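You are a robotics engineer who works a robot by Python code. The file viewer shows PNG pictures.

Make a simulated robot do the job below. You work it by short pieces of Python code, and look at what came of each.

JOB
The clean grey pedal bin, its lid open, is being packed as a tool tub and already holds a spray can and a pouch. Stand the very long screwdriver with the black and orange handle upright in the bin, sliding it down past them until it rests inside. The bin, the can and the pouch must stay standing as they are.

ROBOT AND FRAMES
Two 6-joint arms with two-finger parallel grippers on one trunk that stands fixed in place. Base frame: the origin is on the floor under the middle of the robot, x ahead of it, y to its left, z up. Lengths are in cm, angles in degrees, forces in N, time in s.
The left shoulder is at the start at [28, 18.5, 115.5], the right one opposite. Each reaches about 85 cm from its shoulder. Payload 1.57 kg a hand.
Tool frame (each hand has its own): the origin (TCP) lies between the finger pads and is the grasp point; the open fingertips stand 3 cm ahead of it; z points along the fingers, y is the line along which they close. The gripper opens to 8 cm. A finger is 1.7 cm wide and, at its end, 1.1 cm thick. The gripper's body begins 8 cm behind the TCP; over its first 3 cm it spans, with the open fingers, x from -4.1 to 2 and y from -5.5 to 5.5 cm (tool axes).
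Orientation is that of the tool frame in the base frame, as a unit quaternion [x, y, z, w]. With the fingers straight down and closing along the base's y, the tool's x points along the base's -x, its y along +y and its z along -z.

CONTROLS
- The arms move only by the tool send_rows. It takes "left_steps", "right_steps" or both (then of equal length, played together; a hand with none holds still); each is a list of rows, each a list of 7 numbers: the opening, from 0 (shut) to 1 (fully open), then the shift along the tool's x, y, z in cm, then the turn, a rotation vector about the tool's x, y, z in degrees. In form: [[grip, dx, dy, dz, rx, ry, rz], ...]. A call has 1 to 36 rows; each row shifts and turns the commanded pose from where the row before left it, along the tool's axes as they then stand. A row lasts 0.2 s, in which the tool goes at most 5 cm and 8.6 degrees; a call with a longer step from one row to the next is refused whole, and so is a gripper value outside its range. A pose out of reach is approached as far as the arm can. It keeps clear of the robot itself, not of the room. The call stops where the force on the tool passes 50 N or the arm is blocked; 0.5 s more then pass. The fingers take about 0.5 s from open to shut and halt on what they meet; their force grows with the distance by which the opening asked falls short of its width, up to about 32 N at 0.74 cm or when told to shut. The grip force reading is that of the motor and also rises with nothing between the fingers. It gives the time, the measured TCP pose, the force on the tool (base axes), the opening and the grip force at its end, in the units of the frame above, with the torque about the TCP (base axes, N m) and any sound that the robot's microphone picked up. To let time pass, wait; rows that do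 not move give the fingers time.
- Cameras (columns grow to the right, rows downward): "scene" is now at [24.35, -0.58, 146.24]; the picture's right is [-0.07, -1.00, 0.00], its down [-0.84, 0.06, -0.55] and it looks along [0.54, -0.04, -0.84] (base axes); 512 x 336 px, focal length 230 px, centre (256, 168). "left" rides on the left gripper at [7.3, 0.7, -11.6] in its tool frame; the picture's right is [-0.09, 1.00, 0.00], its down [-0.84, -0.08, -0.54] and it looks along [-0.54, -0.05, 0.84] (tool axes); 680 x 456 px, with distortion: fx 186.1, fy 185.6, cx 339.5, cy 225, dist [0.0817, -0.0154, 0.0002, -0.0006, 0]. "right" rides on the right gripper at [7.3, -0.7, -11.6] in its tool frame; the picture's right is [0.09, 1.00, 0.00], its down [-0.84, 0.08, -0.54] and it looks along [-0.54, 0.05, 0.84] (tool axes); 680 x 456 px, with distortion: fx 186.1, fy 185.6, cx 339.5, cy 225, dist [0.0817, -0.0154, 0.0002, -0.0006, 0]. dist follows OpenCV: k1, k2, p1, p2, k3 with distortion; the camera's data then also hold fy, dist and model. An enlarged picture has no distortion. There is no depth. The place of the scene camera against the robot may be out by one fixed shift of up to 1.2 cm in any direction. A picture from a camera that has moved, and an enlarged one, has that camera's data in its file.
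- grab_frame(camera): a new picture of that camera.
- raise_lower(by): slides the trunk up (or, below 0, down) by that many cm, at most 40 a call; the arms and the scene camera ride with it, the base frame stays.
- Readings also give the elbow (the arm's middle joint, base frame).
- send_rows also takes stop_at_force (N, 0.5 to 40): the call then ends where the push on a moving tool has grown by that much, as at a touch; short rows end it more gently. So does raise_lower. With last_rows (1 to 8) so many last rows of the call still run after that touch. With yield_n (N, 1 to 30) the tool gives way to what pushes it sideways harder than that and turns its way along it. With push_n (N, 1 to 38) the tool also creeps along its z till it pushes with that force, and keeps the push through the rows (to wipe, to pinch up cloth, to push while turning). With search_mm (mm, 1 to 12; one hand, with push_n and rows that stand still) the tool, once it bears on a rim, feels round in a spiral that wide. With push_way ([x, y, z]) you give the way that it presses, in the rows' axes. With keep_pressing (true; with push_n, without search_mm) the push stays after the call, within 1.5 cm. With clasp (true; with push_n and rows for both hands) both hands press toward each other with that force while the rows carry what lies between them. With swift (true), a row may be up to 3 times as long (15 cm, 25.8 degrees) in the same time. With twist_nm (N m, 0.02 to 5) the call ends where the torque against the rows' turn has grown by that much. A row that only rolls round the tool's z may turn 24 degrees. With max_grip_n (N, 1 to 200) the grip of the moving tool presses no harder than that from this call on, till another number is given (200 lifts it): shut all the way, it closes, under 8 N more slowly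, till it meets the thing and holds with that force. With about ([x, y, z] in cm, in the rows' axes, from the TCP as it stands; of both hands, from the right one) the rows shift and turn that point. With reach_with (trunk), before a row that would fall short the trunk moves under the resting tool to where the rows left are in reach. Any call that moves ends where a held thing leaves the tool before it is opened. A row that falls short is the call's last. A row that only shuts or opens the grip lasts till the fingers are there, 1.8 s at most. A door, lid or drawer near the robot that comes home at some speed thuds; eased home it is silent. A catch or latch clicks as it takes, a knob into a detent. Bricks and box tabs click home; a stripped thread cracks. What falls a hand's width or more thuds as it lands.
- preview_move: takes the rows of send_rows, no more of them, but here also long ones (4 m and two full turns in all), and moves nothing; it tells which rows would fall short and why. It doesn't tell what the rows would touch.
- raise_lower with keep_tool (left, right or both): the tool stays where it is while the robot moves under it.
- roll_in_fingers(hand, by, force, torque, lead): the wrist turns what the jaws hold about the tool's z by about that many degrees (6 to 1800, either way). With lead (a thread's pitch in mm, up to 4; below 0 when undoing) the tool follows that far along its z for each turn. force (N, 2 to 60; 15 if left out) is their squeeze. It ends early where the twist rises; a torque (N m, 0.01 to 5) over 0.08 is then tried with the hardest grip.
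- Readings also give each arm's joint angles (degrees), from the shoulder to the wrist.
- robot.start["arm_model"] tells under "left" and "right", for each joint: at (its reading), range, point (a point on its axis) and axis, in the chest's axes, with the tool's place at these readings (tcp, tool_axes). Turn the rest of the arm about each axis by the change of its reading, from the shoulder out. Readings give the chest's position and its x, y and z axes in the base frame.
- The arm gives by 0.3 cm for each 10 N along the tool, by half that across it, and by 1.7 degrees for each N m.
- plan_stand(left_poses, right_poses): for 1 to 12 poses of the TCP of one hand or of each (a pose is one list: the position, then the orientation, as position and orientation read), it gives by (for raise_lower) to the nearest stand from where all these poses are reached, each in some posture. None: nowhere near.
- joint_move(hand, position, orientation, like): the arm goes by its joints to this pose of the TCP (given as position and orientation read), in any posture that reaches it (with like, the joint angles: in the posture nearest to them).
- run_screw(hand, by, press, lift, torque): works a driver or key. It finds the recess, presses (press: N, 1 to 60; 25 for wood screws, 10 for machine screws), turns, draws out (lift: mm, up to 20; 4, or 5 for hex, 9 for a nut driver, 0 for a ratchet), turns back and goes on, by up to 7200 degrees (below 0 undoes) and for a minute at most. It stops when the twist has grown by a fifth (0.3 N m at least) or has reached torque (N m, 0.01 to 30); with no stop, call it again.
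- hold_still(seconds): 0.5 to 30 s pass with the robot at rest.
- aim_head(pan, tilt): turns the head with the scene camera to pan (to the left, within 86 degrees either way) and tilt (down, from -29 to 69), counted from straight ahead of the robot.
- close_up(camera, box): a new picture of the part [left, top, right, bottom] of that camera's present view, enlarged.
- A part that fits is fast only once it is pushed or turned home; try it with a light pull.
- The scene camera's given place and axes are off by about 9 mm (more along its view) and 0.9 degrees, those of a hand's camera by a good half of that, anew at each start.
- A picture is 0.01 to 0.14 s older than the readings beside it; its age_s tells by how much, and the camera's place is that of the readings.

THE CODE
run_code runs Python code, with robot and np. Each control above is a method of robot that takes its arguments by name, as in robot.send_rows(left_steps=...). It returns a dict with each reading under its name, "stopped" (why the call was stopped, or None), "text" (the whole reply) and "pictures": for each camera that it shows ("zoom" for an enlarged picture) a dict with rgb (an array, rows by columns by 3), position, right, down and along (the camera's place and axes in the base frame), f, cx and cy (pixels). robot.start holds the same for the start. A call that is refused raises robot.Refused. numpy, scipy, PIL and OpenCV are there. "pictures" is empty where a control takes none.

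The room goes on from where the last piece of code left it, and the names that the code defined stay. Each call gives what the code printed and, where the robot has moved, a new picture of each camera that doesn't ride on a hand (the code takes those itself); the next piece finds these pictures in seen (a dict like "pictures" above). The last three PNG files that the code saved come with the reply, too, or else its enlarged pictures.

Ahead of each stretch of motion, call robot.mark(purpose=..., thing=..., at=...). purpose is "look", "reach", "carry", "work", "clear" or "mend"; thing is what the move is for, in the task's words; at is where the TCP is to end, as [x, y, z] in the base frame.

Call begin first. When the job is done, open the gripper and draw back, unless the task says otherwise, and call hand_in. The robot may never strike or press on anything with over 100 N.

Request:
begin()

```text
The code runs in /workdir/runs/start0.
time: 0.0
left_position: [56.34, 23.64, 107.25]
left_orientation: [0.001, 1.0, 0.0, -0.001]
left_force: [-0.6, 0.4, -0.7]
left_torque: [0.02, 0.0, 0.01]
left_grip_width: 7.99
left_finger_force: 0.1
left_joint angles: [10.2, 3.6, 0.0, 131.7, 0.0, 44.6, -10.2]
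left_elbow: [33.45, 19.69, 148.28]
right_position: [57.92, -18.43, 104.34]
right_orientation: [0.0, 1.0, 0.0, 0.0]
right_force: [0.3, 0.6, 0.0]
right_torque: [0.0, -0.01, 0.01]
right_grip_width: 7.99
right_finger_force: 0.0
right_joint angles: [-0.2, 9.6, 0.0, 131.5, 0.0, 38.9, 0.2]
right_elbow: [36.89, -18.4, 146.96]
trunk travel left (down, up): [-75.0, 24.0]
chest position: [28.01, -0.05, 115.5]
chest axes: [[1.0, 0.0002, -0.0001], [-0.0002, 1.0, 0.0], [0.0001, 0.0, 1.0]]
head pan, tilt: [-4.0, 56.9]
at 0 s; pictures: scene
```

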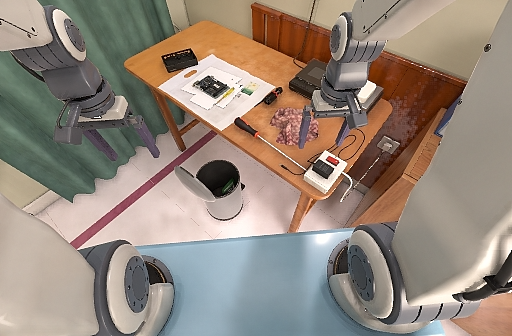

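```python
from PIL import Image
import json
print(robot.start.keys())
print(robot.start['arm_model'])
s=robot.start['pictures']['scene']
print({k:v for k,v in s.items() if k!='rgb'})
a=robot.close_up(camera='scene',box=[160,140,270,230]); 
Image.fromarray(a['pictures']['zoom']['rgb']).save('z1.png')
print(a['text'])
b=robot.close_up(camera='scene',box=[220,90,370,210]); 
Image.fromarray(b['pictures']['zoom']['rgb']).save('z2.png')
Image.fromarray(s['rgb']).resize((1536,1008),Image.LANCZOS).save('z3.png')
```

```text
dict_keys(['stopped', 'text', 'time', 'left_position', 'left_orientation', 'left_force', 'left_torque', 'left_grip_width', 'left_finger_force', 'left_joint angles', 'left_elbow', 'right_position', 'right_orientation', 'right_force', 'right_torque', 'right_grip_width', 'right_finger_force', 'right_joint angles', 'right_elbow', 'trunk travel left (down, up)', 'chest position', 'chest axes', 'head pan, tilt', 'pictures', 'arm_model'])
{'left': {'at': [10.23, 3.64, 0.0, 131.73, -0.02, 44.64, -10.21], 'range': [[-112.0, 112.0], [-18.0, 155.0], [0.0, 0.0], [2.0, 147.0], [-164.0, 164.0], [-115.0, 115.0], [-172.0, 172.0]], 'point': [[-0.01, 18.5, -9.99], [-0.01, 18.5, 0.01], [0.61, 18.61, 9.85], [5.52, 19.5, 32.58], [14.46, 21.11, 28.44], [28.16, 23.58, 14.34], [28.16, 23.58, 7.34]], 'axis': [[-0.0001, 0.0, 1.0], [-0.1776, 0.9841, 0.0], [0.0, 0.0, 0.0], [-0.1776, 0.9841, 0.0], [-0.6914, -0.1248, 0.7116], [-0.1774, 0.9841, 0.0002], [0.0001, -0.0002, 1.0]], 'slides': [False, False, False, False, False, False, False], 'tcp': [28.15, 23.59, -8.16], 'tool_axes': [[-1.0, -0.0001, 0.0001], [-0.0001, 1.0, 0.0002], [-0.0001, 0.0002, -1.0]]}, 'right': {'at': [-0.18, 9.57, 0.0, 131.49, -0.01, 38.93, 0.17], 'range': [[-112.0, 112.0], [-18.0, 155.0], [0.0, 0.0], [2.0, 147.0], [-164.0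, 164.0], [-115.0, 115.0], [-172.0, 172.0]], 'point': [[-0.01, -18.5, -9.99], [-0.01, -18.5, 0.01], [1.63, -18.5, 9.73], [8.95, -18.47, 31.82], [17.57, -18.45, 26.8], [30.03, -18.41, 11.39], [30.03, -18.41, 4.39]], 'axis': [[0.0001, 0.0, -1.0], [-0.0031, 1.0, 0.0], [0.0, 0.0, 0.0], [-0.0031, 1.0, 0.0], [0.6285, 0.0019, -0.7778], [-0.0032, 1.0, -0.0001], [0.0002, -0.0001, -1.0]], 'slides': [False, False, False, False, False, False, False], 'tcp': [30.03, -18.41, -11.11], 'tool_axes': [[-1.0, -0.0002, -0.0002], [-0.0002, 1.0, -0.0001], [0.0002, -0.0001, -1.0]]}}
{'position': array([ 24.35,  -0.58, 146.24]), 'right': array([-0.0704, -0.9975,  0.    ]), 'down': array([-0.8358,  0.059 , -0.5458]), 'along': array([ 0.5444, -0.0385, -0.8379]), 'f': 230.4, 'cx': 256.0, 'cy': 168.0, 'age_s': 0.02}
3.73 times; it has an f, cx and cy of its own
at 0 s; pictures: z1.png, z2.png, z3.png
```

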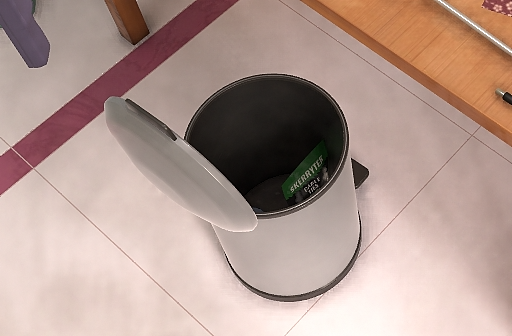

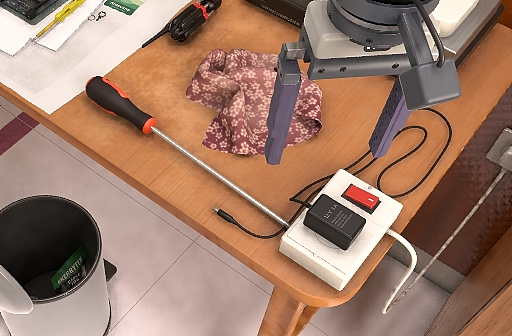

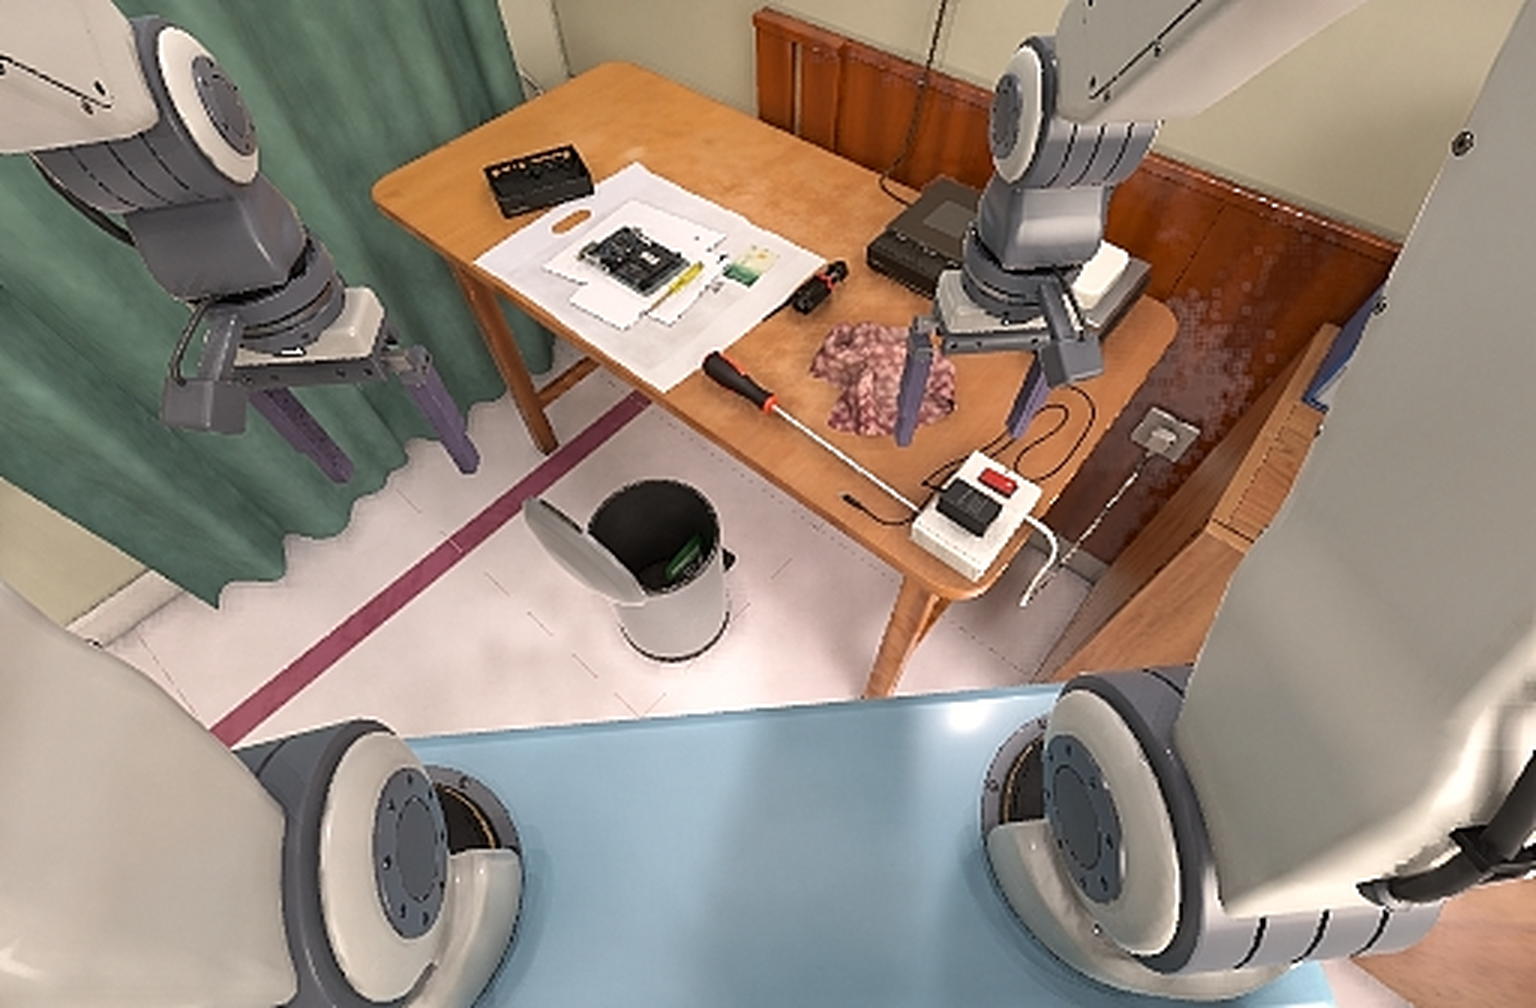

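```python
import cv2
L0=robot.grab_frame(camera='left')['pictures']['left']
R0=robot.grab_frame(camera='right')['pictures']['right']
for n,p in (('L0',L0),('R0',R0)):
    print({k:v for k,v in p.items() if k!='rgb'})
    Image.fromarray(p['rgb']).resize((1360,912),Image.LANCZOS).save(n+'.png')
```

```text
{'position': array([ 48.85,  24.23, 118.83]), 'right': array([9.100e-02, 9.959e-01, 3.000e-04]), 'down': array([ 0.8369, -0.0766,  0.542 ]), 'along': array([ 0.5398, -0.0491, -0.8403]), 'f': 186.1, 'cx': 339.5, 'cy': 225.0, 'fy': 185.6, 'dist': array([ 0.0817, -0.0154,  0.0002, -0.0006,  0.    ]), 'model': 'radial', 'age_s': 0.021}
{'position': array([ 50.67, -19.11, 115.82]), 'right': array([-9.160e-02,  9.958e-01, -9.000e-04]), 'down': array([0.8367, 0.0775, 0.542 ]), 'along': array([ 0.5398,  0.0489, -0.8404]), 'f': 186.1, 'cx': 339.5, 'cy': 225.0, 'fy': 185.6, 'dist': array([ 0.0817, -0.0154,  0.0002, -0.0006,  0.    ]), 'model': 'radial', 'age_s': 0.036}
at 0 s; pictures: L0.png, R0.png
```

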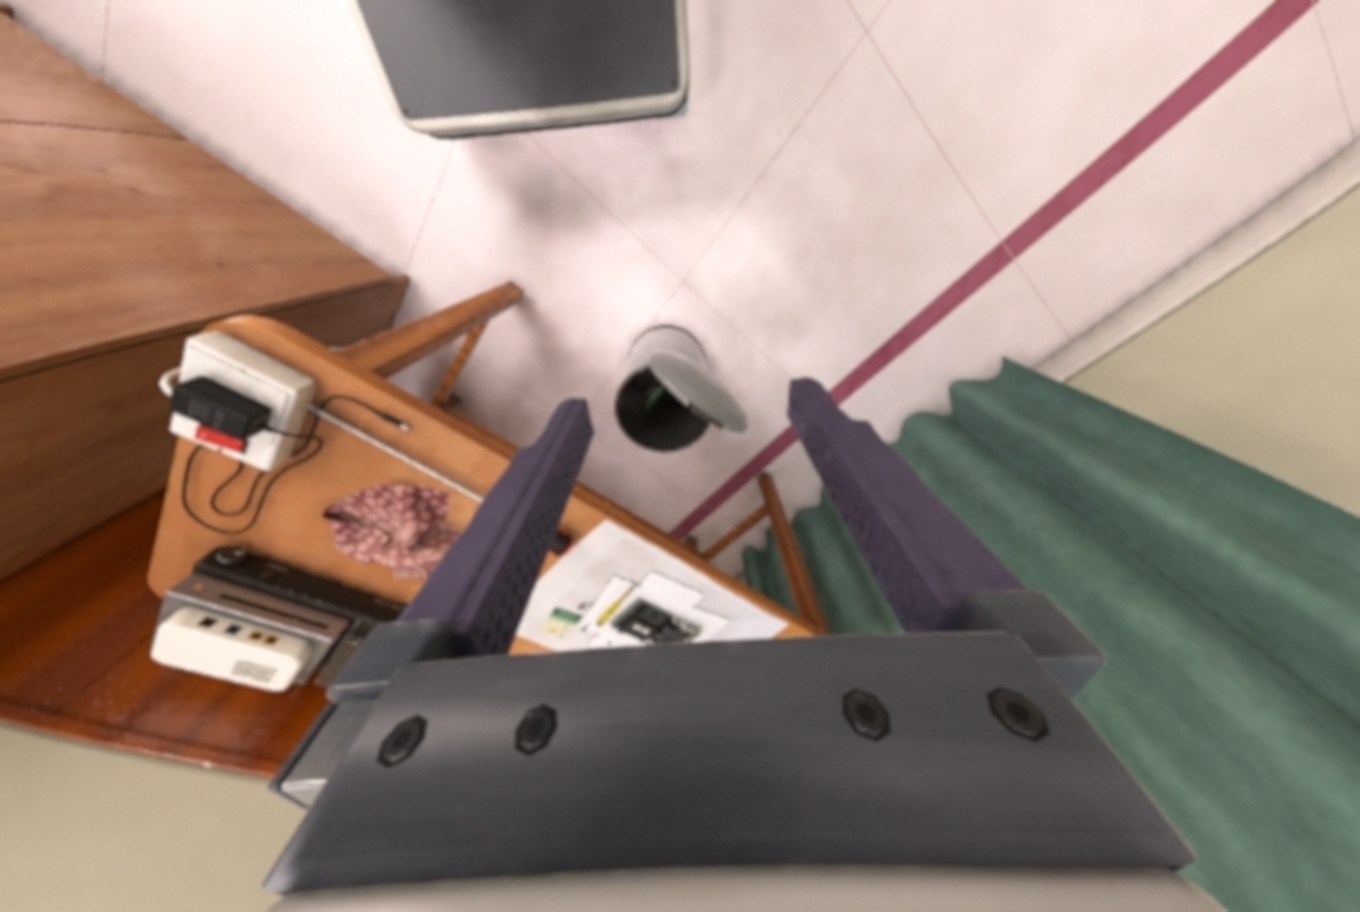

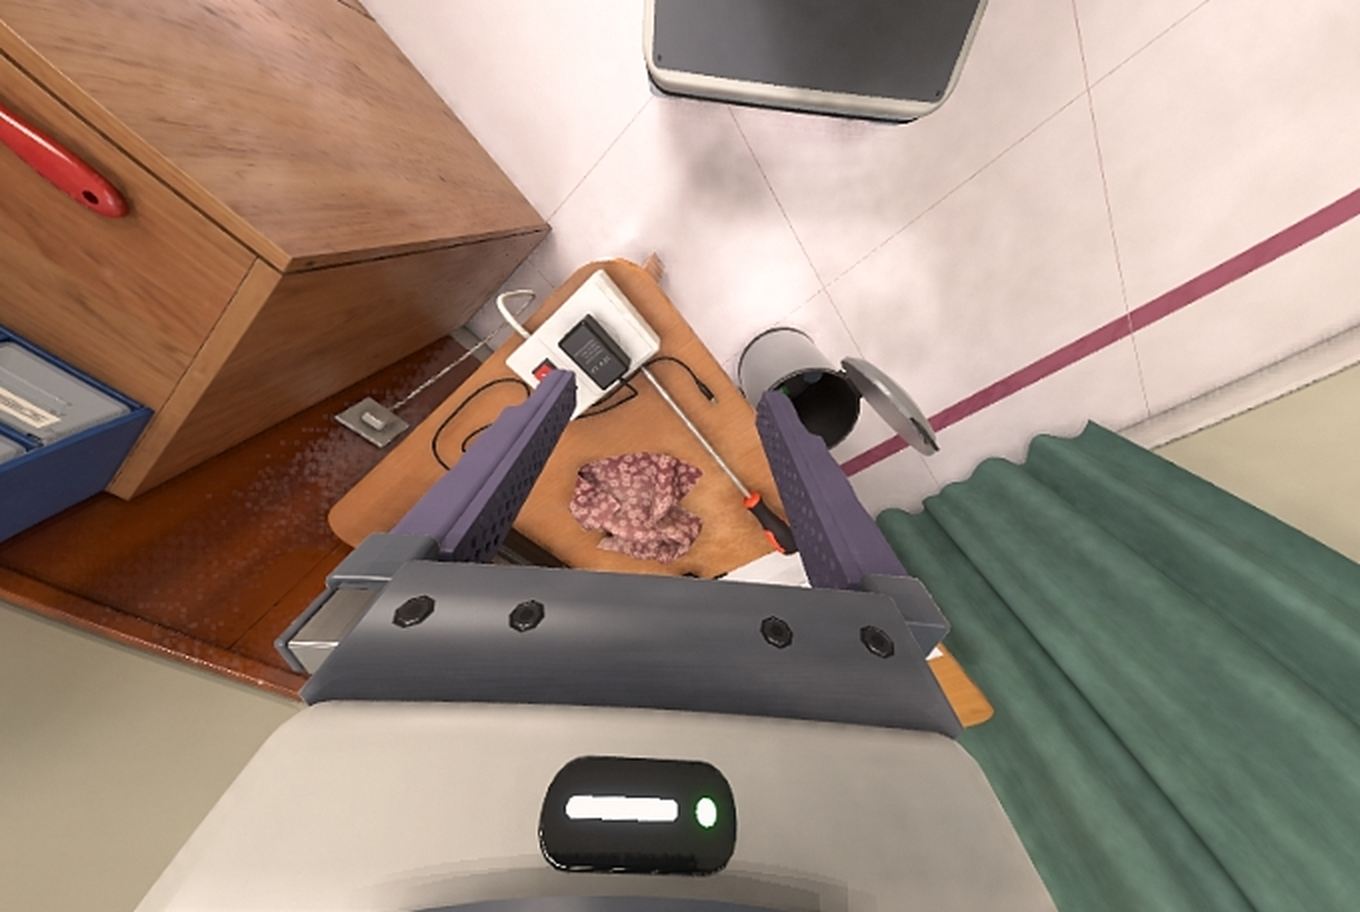

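```python
def zoom(cam,box,name=None,scale=None):
    r=robot.close_up(camera=cam,box=box); p=r['pictures']['zoom']
    if name:
        im=Image.fromarray(p['rgb'])
        if scale: im=im.resize((int(im.width*scale),int(im.height*scale)),Image.LANCZOS)
        im.save(name)
    return p
def ray(p,u,v):
    fy=p.get('fy',p['f'])
    if 'dist' in p and p['dist'] is not None:
        K=np.array([[p['f'],0,p['cx']],[0,fy,p['cy']],[0,0,1.]])
        xy=cv2.undistortPointsIter(np.array([[[u,v]]],float),K,np.array(p['dist'],float),None,None,(3,100,1e-9))[0,0]
    else: xy=np.array([(u-p['cx'])/p['f'],(v-p['cy'])/fy])
    d=np.array(p['along'])+xy[0]*np.array(p['right'])+xy[1]*np.array(p['down'])
    return np.array(p['position'],float),d/np.linalg.norm(d)
def proj(p,P):
    P=np.atleast_2d(P)-np.array(p['position'])
    x=P@np.array(p['right']);y=P@np.array(p['down']);z=P@np.array(p['along'])
    x=x/z;y=y/z
    if 'dist' in p and p['dist'] is not None:
        k1,k2,p1,p2,k3=p['dist'];r2=x*x+y*y;f=1+k1*r2+k2*r2**2+k3*r2**3
        x,y=x*f+2*p1*x*y+p2*(r2+2*x*x),y*f+p1*(r2+2*y*y)+2*p2*x*y
    return np.c_[p['cx']+p['f']*x,p['cy']+p.get('fy',p['f'])*y]
def atz(p,u,v,z):
    o,d=ray(p,u,v);return o+d*(z-o[2])/d[2]
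def tri(*obs):
    A=np.zeros((3,3));b=np.zeros(3);rs=[]
    for p,u,v in obs:
        o,d=ray(p,u,v);M=np.eye(3)-np.outer(d,d);A+=M;b+=M@o;rs.append((o,M))
    X=np.linalg.solve(A,b)
    return X,[round(float(np.linalg.norm(M@(X-o))),2) for o,M in rs]
np.set_printoptions(precision=2,suppress=True)
Zr=zoom('right',[290,150,430,290],'a.png',2)
Zl=zoom('left',[290,150,390,240],'b.png',2)
Zs=zoom('scene',[225,105,320,180],'c.png',2)
for z in (Zr,Zl,Zs): print(z['rgb'].shape,{k:v for k,v in z.items() if k!='rgb'})
```

```text
(455, 680, 3) {'position': array([ 50.67, -19.11, 115.82]), 'right': array([-0.09,  1.  , -0.  ]), 'down': array([0.84, 0.08, 0.54]), 'along': array([ 0.54,  0.05, -0.84]), 'f': 610.7, 'cx': 274.5, 'cy': 243.6, 'age_s': 0.036}
(455, 680, 3) {'position': array([ 48.85,  24.23, 118.83]), 'right': array([0.09, 1.  , 0.  ]), 'down': array([ 0.84, -0.08,  0.54]), 'along': array([ 0.54, -0.05, -0.84]), 'f': 949.0, 'cx': 337.3, 'cy': 378.6, 'age_s': 0.021}
(336, 512, 3) {'position': array([ 24.35,  -0.58, 146.24]), 'right': array([-0.07, -1.  ,  0.  ]), 'down': array([-0.84,  0.06, -0.55]), 'along': array([ 0.54, -0.04, -0.84]), 'f': 1032.4, 'cx': 182.1, 'cy': 282.2, 'age_s': 0.02}
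at 0 s; pictures: a.png, b.png, c.png
```

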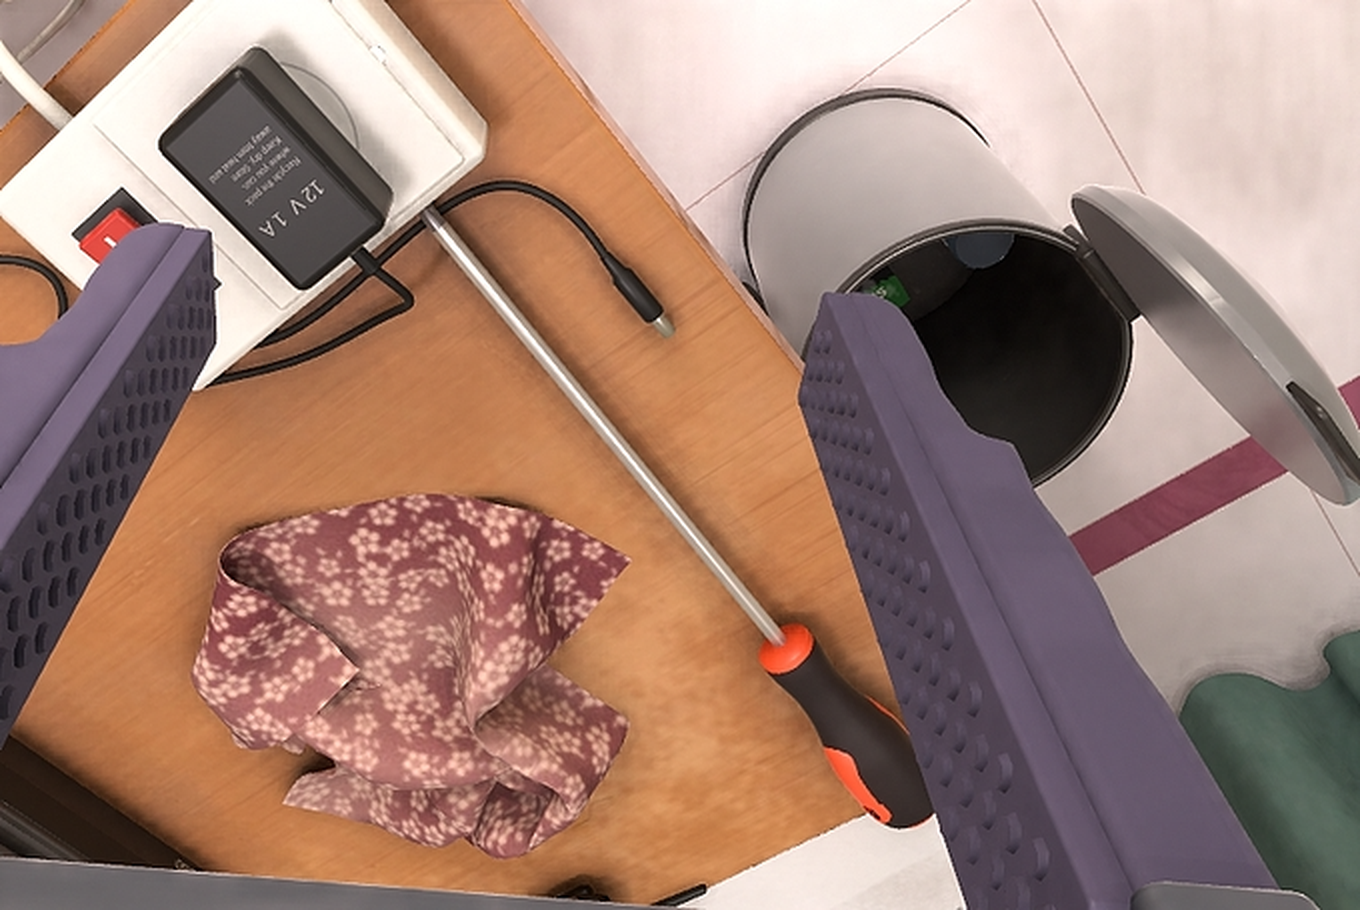

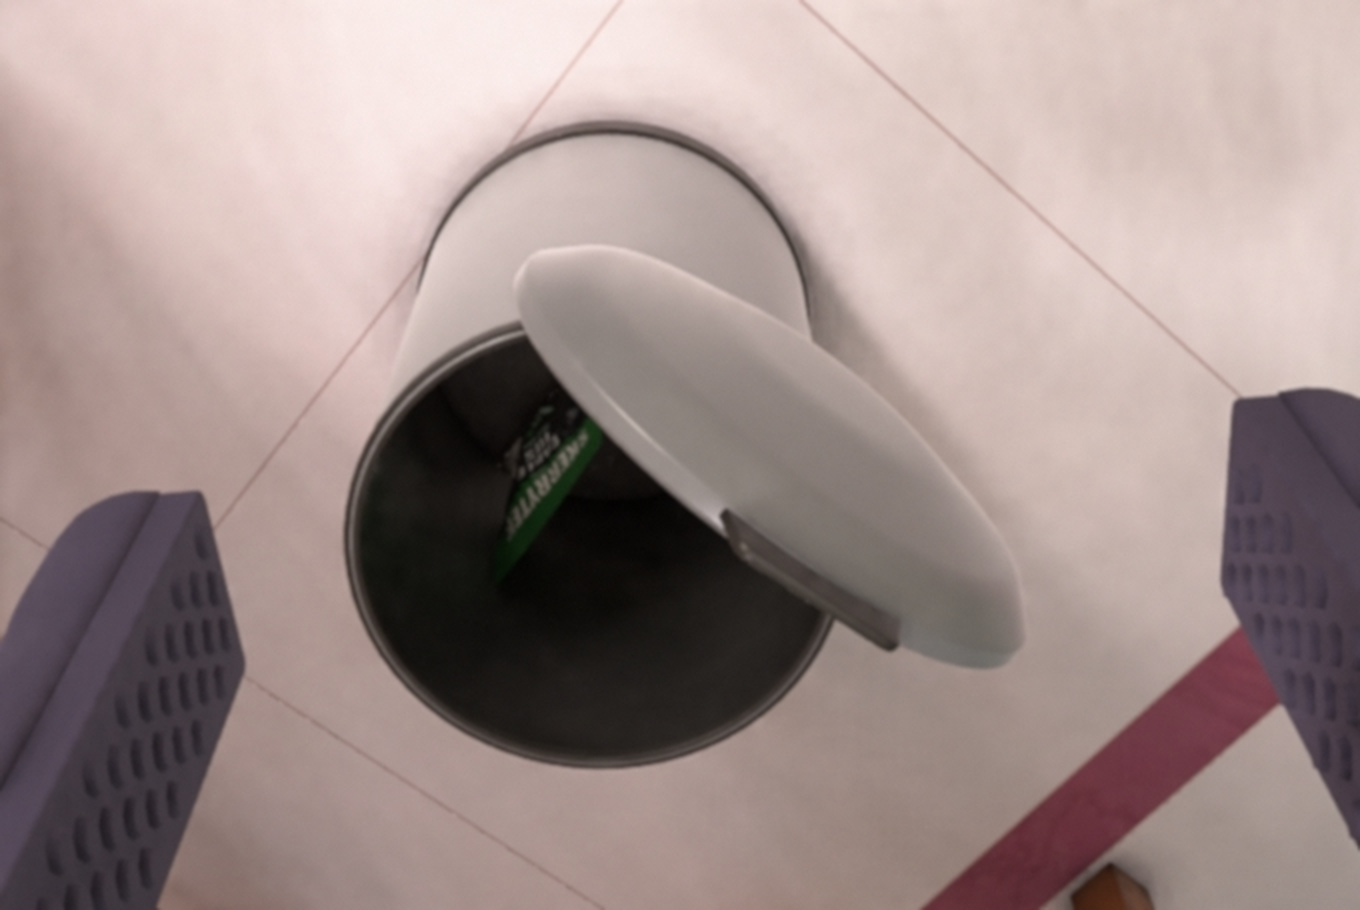

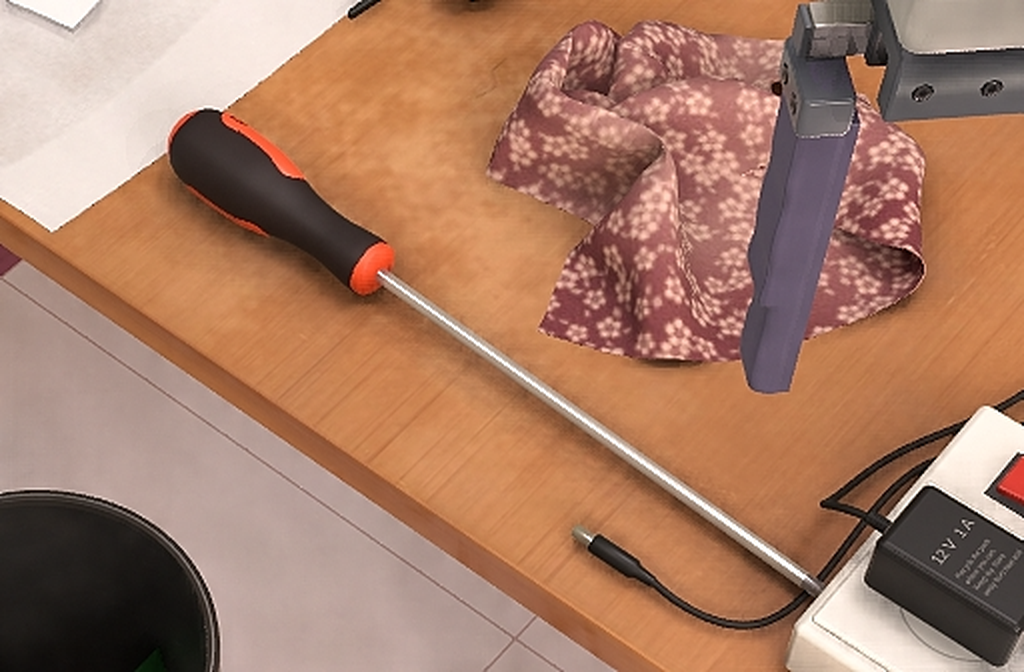

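```python
Zl2=zoom('left',[135,175,225,235],'a.png',2)
Zs2=zoom('scene',[170,150,255,225],'b.png',3)
Zl3=zoom('left',[200,215,330,300],'c.png',2)
print('collar',tri((Zr,781/2,640/2),(Zs,381/2,275/2)))
print('plug',tri((Zr,670/2,330/2),(Zs,577/2,533/2)))
print('cloth corner',tri((Zr,630/2,559/2),(Zs,540/2,328/2)))
print('shaft end',tri((Zr,436/2,222/2),(Zs,810/2,583/2)))
```

```text
collar (array([84.89, -5.77, 75.1 ]), [0.92, 0.92])
plug (array([ 69.56, -12.79,  76.79]), [0.78, 0.78])
cloth corner (array([ 81.47, -12.71,  74.81]), [1.03, 1.03])
shaft end (array([ 64.94, -20.94,  79.81]), [0.63, 0.63])
at 0 s; pictures: a.png, b.png, c.png
```

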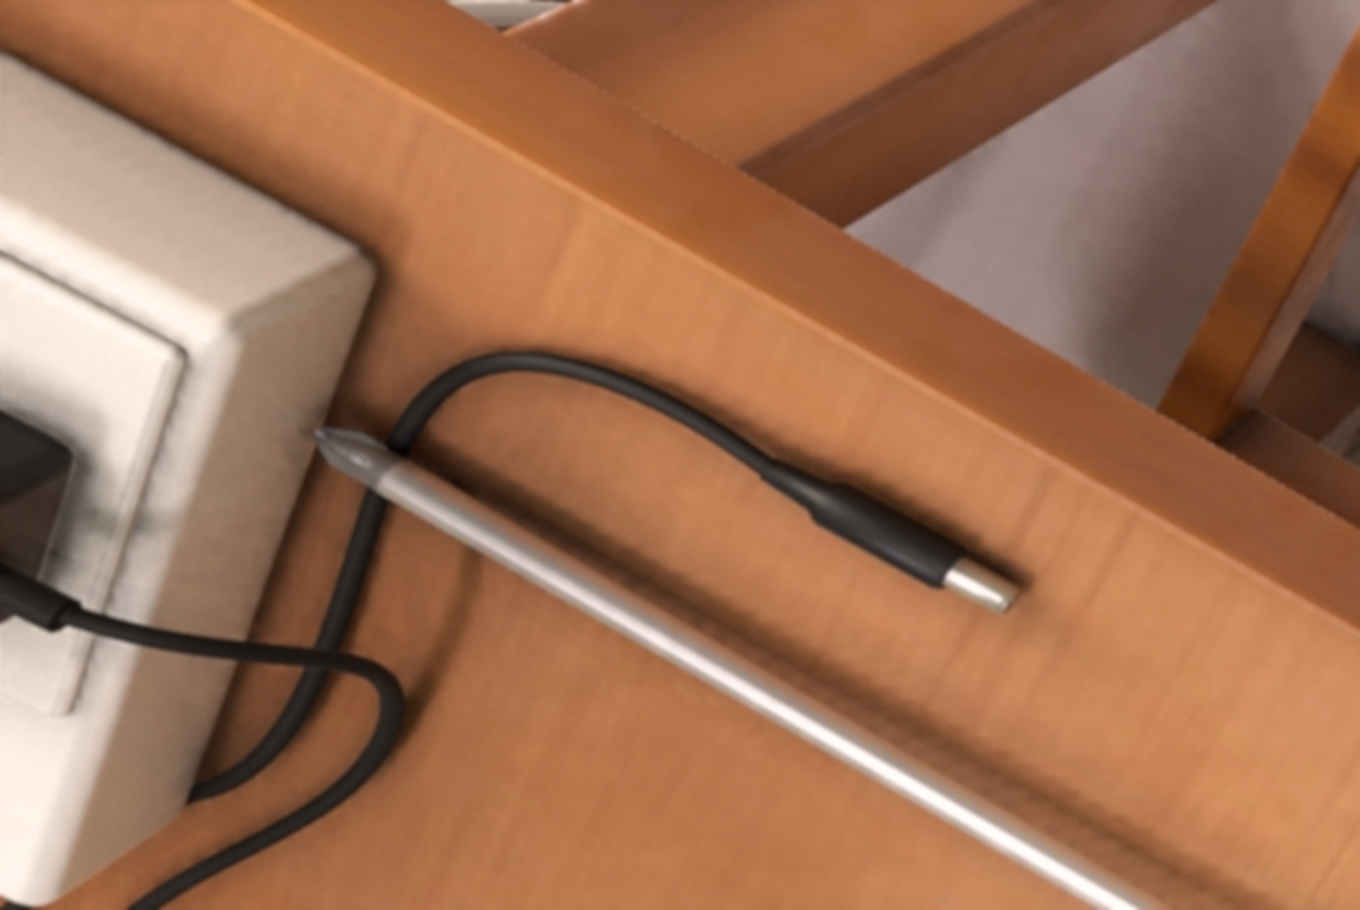

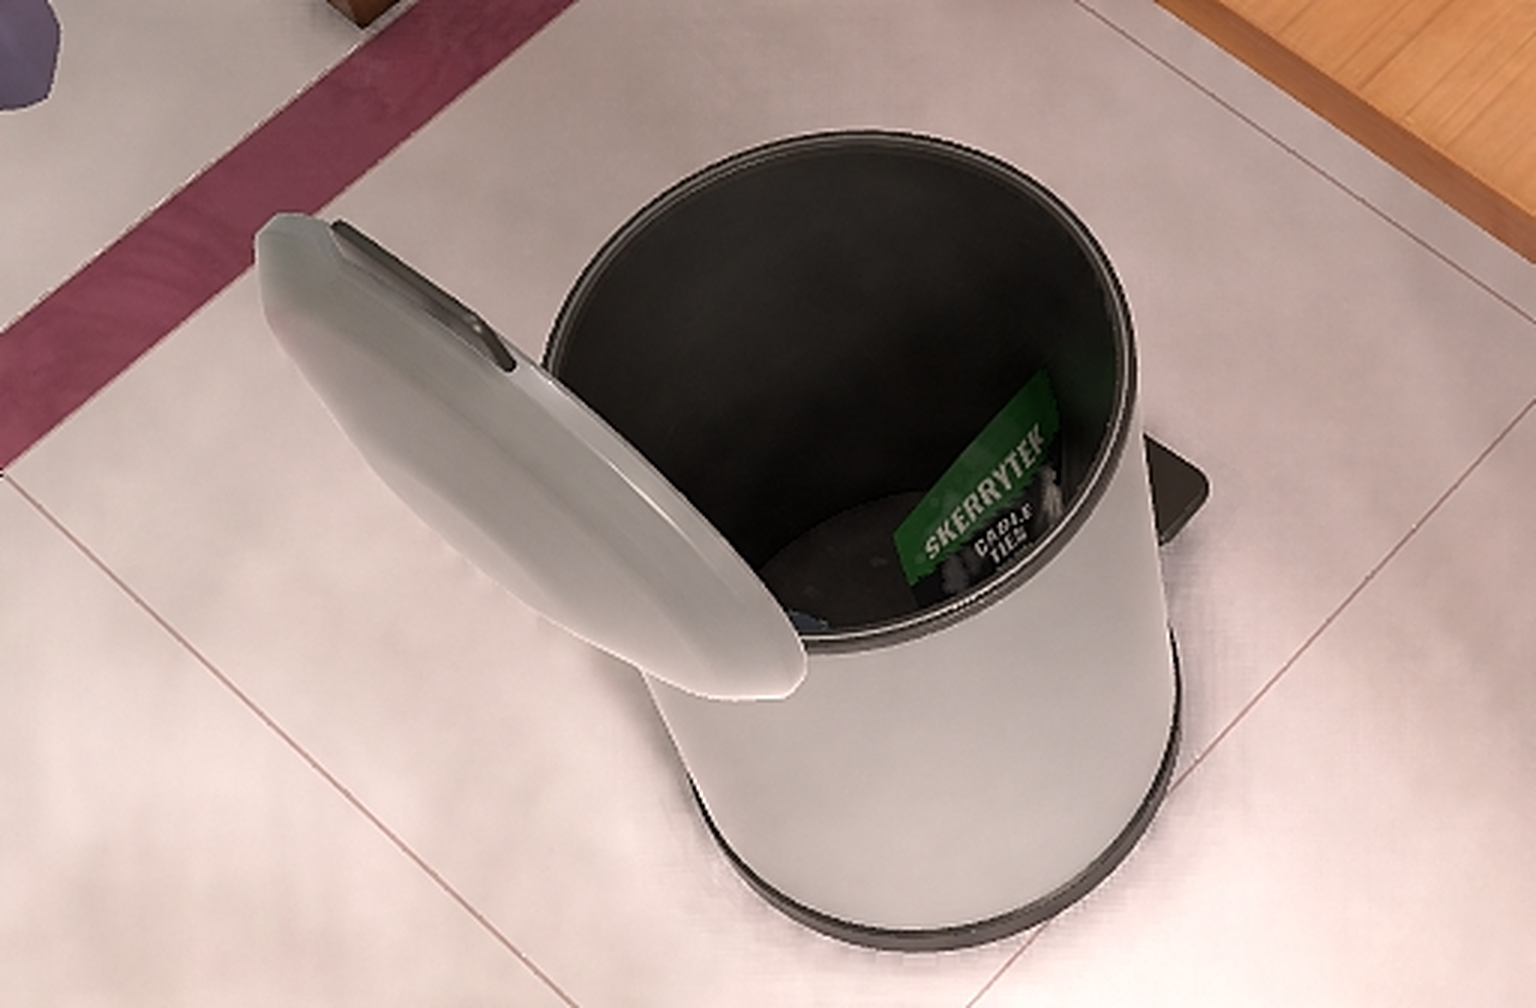

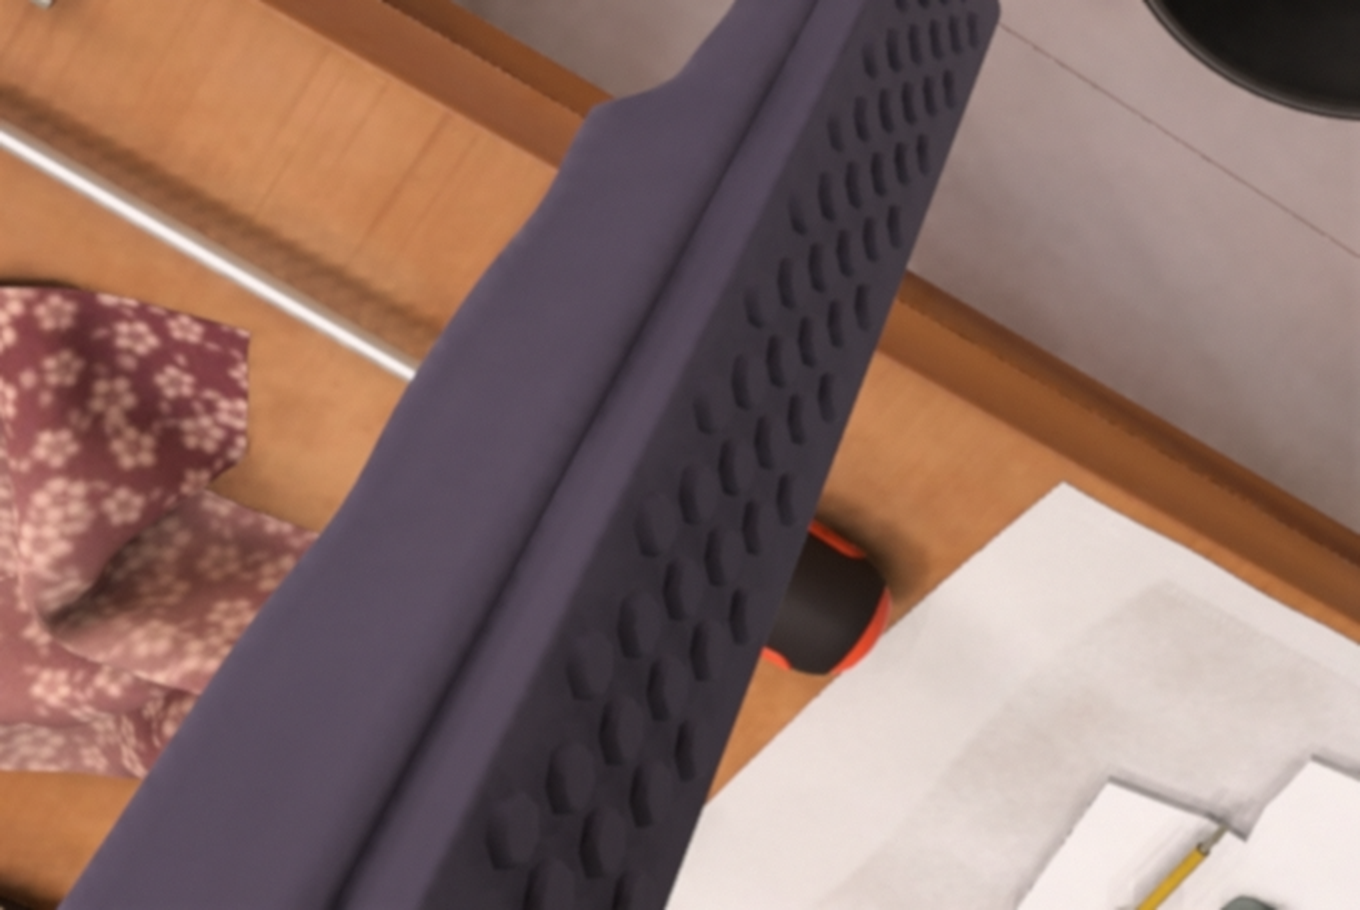

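```python
Zl4=zoom('left',[320,0,560,160],'a.png',2)
Zr4=zoom('right',[380,20,620,180],'b.png',2)
Zs4=zoom('scene',[120,140,280,245],'c.png',3)
```

```text
at 0 s; pictures: a.png, b.png, c.png
```

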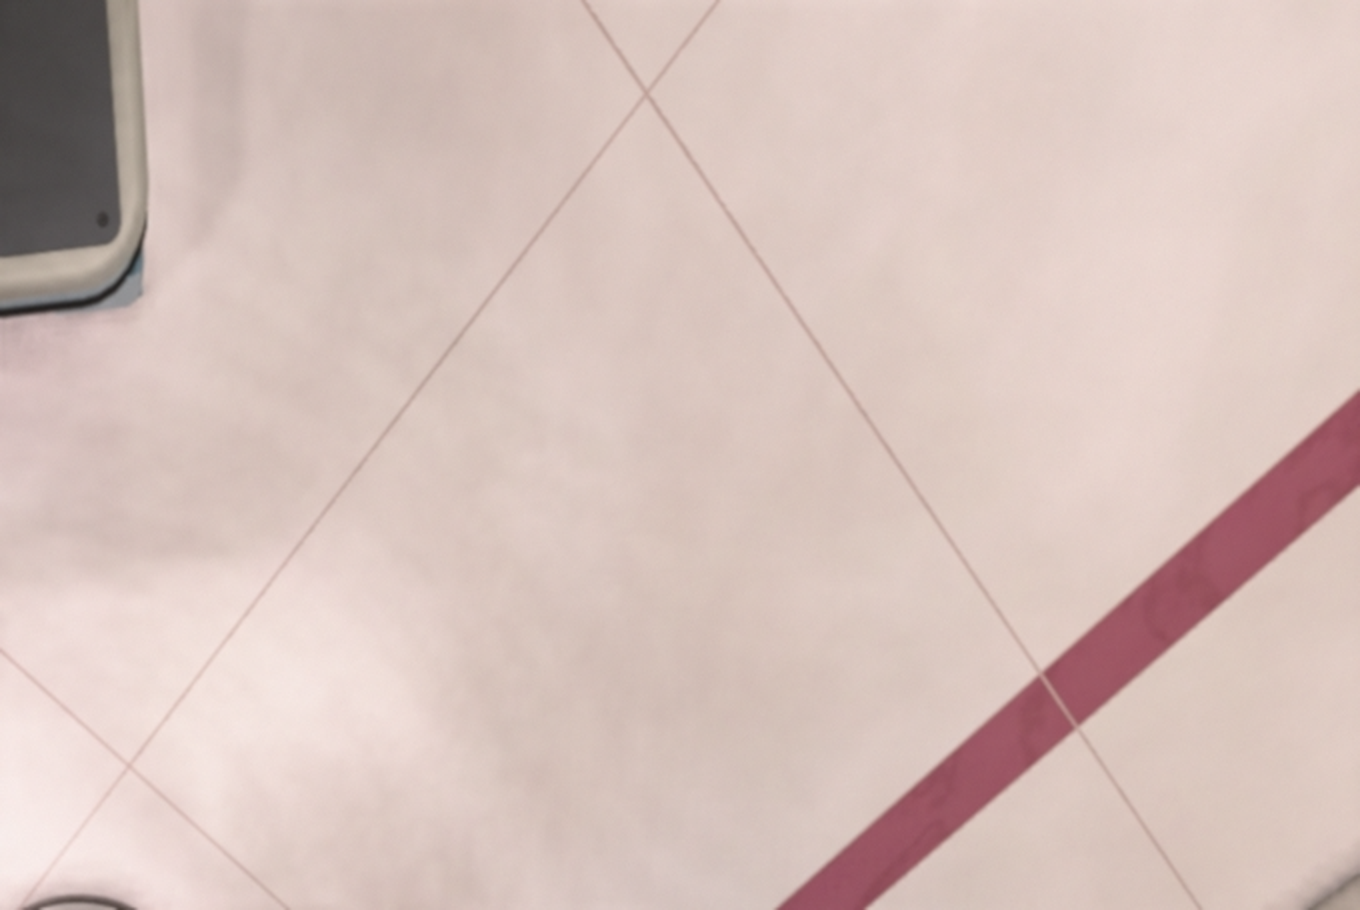

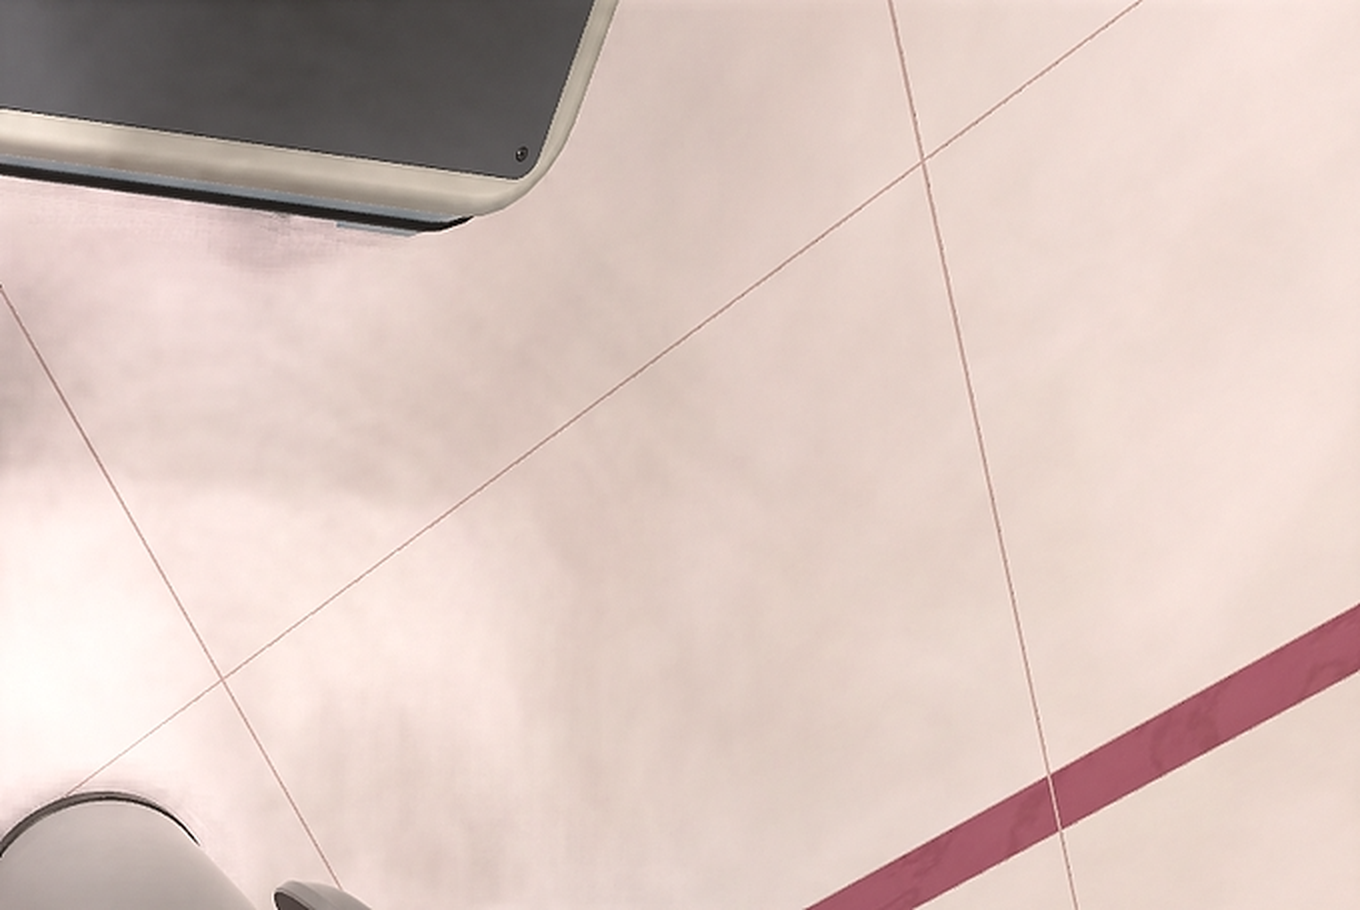

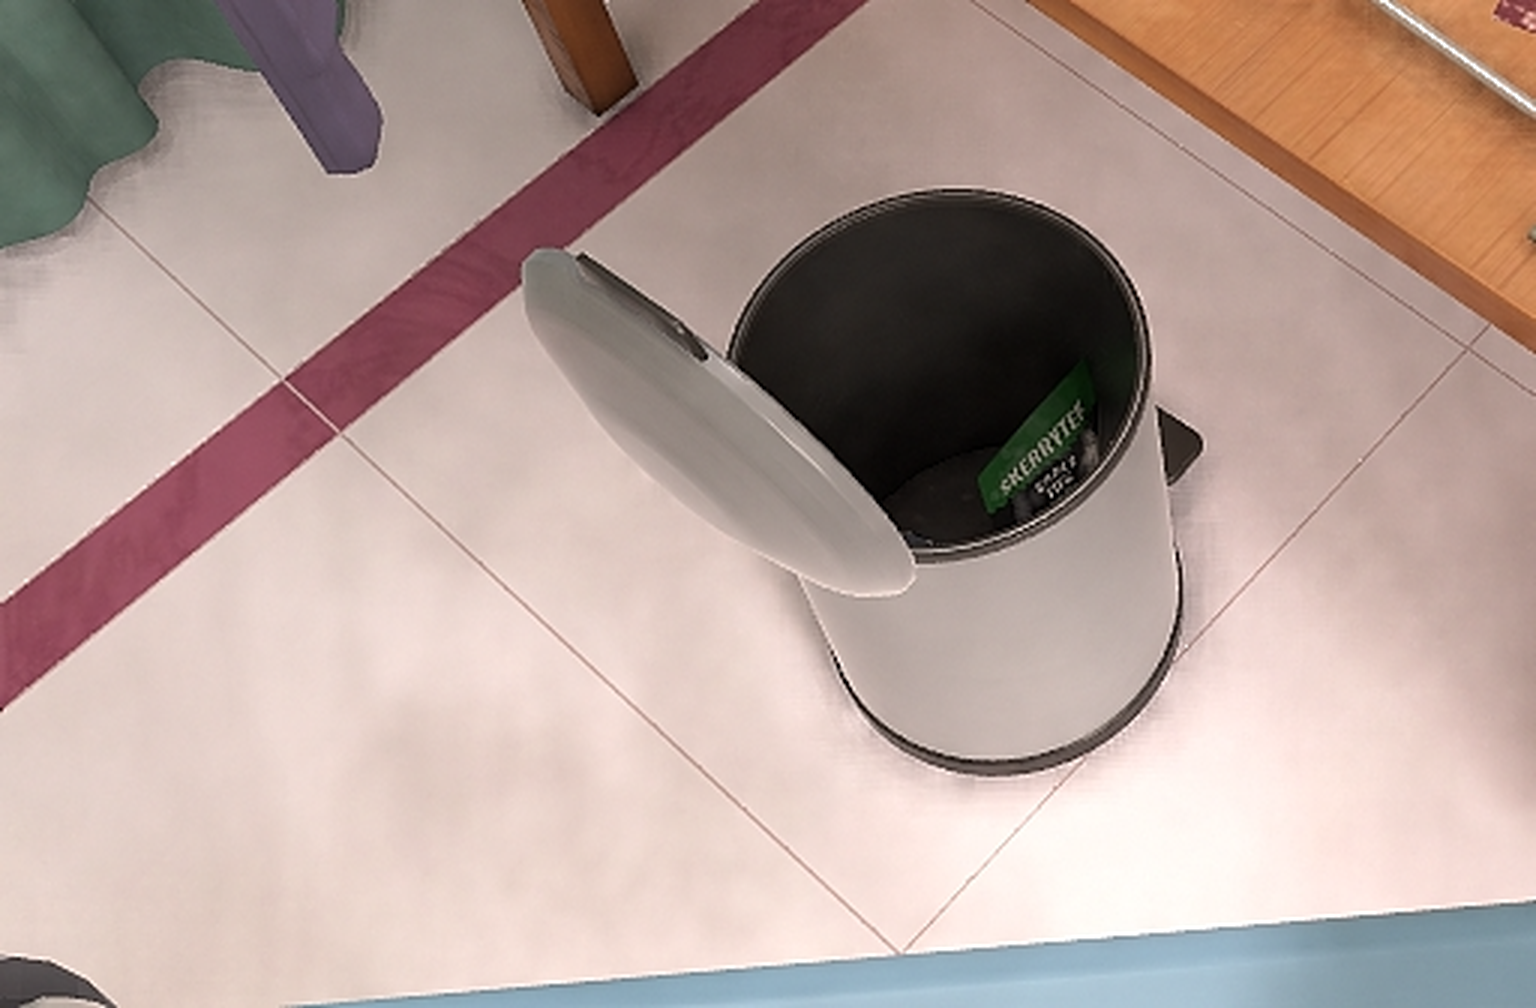

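```python
from scipy.optimize import least_squares
from scipy.spatial.transform import Rotation as Rot
def pose(r,h): return np.array(r[h+'_position'],float),Rot.from_quat(r[h+'_orientation']).as_matrix()
def corr(p,c):
    # c: 6 vector in camera axes (shift cm, rot deg)
    M=np.c_[p['right'],p['down'],p['along']].astype(float)
    U,_,Vt=np.linalg.svd(M);M=U@Vt
    M2=M@Rot.from_rotvec(np.radians(c[3:])).as_matrix()
    q=dict(p);q['position']=np.array(p['position'])+M@c[:3];q['right'],q['down'],q['along']=M2.T
    return q
for z in (Zl,Zl2,Zl3,Zl4,L0): z['cam']='l'
for z in (Zr,Zr4,R0): z['cam']='r'
for z in (Zs,Zs2,Zs4,s): z['cam']='s'
def isect(a,b,c,d):
    h=lambda p:np.array([p[0],p[1],1.]);x=np.cross(np.cross(h(a),h(b)),np.cross(h(c),h(d)));return x[:2]/x[2]
D=isect((216,527),(622,0),(0,518),(605,908));print(D)
def O(p,u,v,k): return (p,(u+.5)/k-.5,(v+.5)/k-.5)
pts={
'A':([O(Zl4,129,766,2),O(Zr4,223,680,2),O(Zs4,902,954,3)],0),
'B':([O(Zl4,647,93,2),O(Zr4,923,162,2)],0),
's1':([O(Zl4,1042,674,2),O(Zr4,1049,776,2)],0),
's2':([O(Zl4,1077,726,2),O(Zr4,1060,830,2)],0),
'D':([O(Zl,*D,2),O(Zs4,1467,349,3)],0),
'screw':([O(Zl4,102,219,2),O(Zr4,521,154,2)],None),
'plug':([O(Zr,670,330,2),O(Zs,577,533,2),O(Zl2,1010,600,2)],None),
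'cloth':([O(Zr,630,559,2),O(Zs,540,328,2),O(Zl3,249,333,2)],None),
'tipstart':([O(Zr,436,222,2),O(Zs,810,583,2),O(Zl2,388,474,2)],None),
'paper':([O(Zs,52,231,2),O(Zl3,1064,482,2)],None),
'pouch':([O(Zs2,1046,371,3),O(Zl,498,585,2)],None),
'collar':([O(Zr,781,640,2),O(Zs,381,275,2)],None),
'cablebend':([O(Zr,411,300,2),O(Zs,824,503,2),O(Zl2,394,705,2)],None),
}
def BA(pts,verbose=True):
    names=list(pts);X0=np.array([tri(*pts[n][0])[0] for n in names])
    sig={'s':np.array([.8,.8,1.1,.6,.6,.6]),'l':np.array([.35,.35,.5,.35,.35,.35]),'r':np.array([.35,.35,.5,.35,.35,.35])}
    def unpack(x): return {'s':x[:6],'l':x[6:12],'r':x[12:18]},x[18:].reshape(-1,3)
    def res(x):
        C,X=unpack(x);r=[C[k]/sig[k] for k in C]
        for n,P in zip(names,X):
            for p,u,v in pts[n][0]:
                r.append((proj(corr(p,C[p['cam']]),P)[0]-[u,v])/p['f']/0.0015)
            if pts[n][1] is not None: r.append([(P[2]-pts[n][1])/0.1])
        return np.concatenate(r)
    o=least_squares(res,np.r_[np.zeros(18),X0.ravel()],loss='soft_l1',f_scale=2)
    C,X=unpack(o.x)
    if verbose:
        print(C,o.cost)
        for n,P in zip(names,X): print(n,P,tri(*[(corr(p,C[p['cam']]),u,v) for p,u,v in pts[n][0]])[1])
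    return C,dict(zip(names,X))
C,X=BA(pts)
```

```text
[148.96 614.02]
{'s': array([ 0.27,  0.63,  0.55, -0.4 , -0.1 ,  0.99]), 'l': array([-0.08, -0.25,  0.34,  0.06, -0.06,  0.41]), 'r': array([ 0.1 ,  0.47, -0.56, -0.07,  0.09, -0.5 ])} 28.762275822894342
A [66.64 23.78 -0.01] [0.08, 0.04, 0.12]
B [24.33 66.56  0.  ] [0.03, 0.03]
s1 [ 67.08 109.11  -0.  ] [0.01, 0.01]
s2 [ 72.   113.97   0.  ] [0.03, 0.03]
D [108.95 -18.7    0.  ] [0.02, 0.02]
screw [31.27 25.2  21.34] [0.04, 0.04]
plug [ 70.03 -12.7   74.94] [0.06, 0.05, 0.04]
cloth [ 81.03 -12.68  74.53] [0.05, 0.09, 0.06]
tipstart [ 66.6  -21.61  75.19] [0.06, 0.03, 0.05]
paper [88.75  8.8  74.58] [0.01, 0.01]
pouch [99.96  8.89 17.88] [0.08, 0.08]
collar [83.77 -5.81 75.77] [0.01, 0.01]
cablebend [ 69.49 -22.31  76.47] [0.41, 0.14, 0.5]
at 0 s; pictures: none, as the robot has not moved
```

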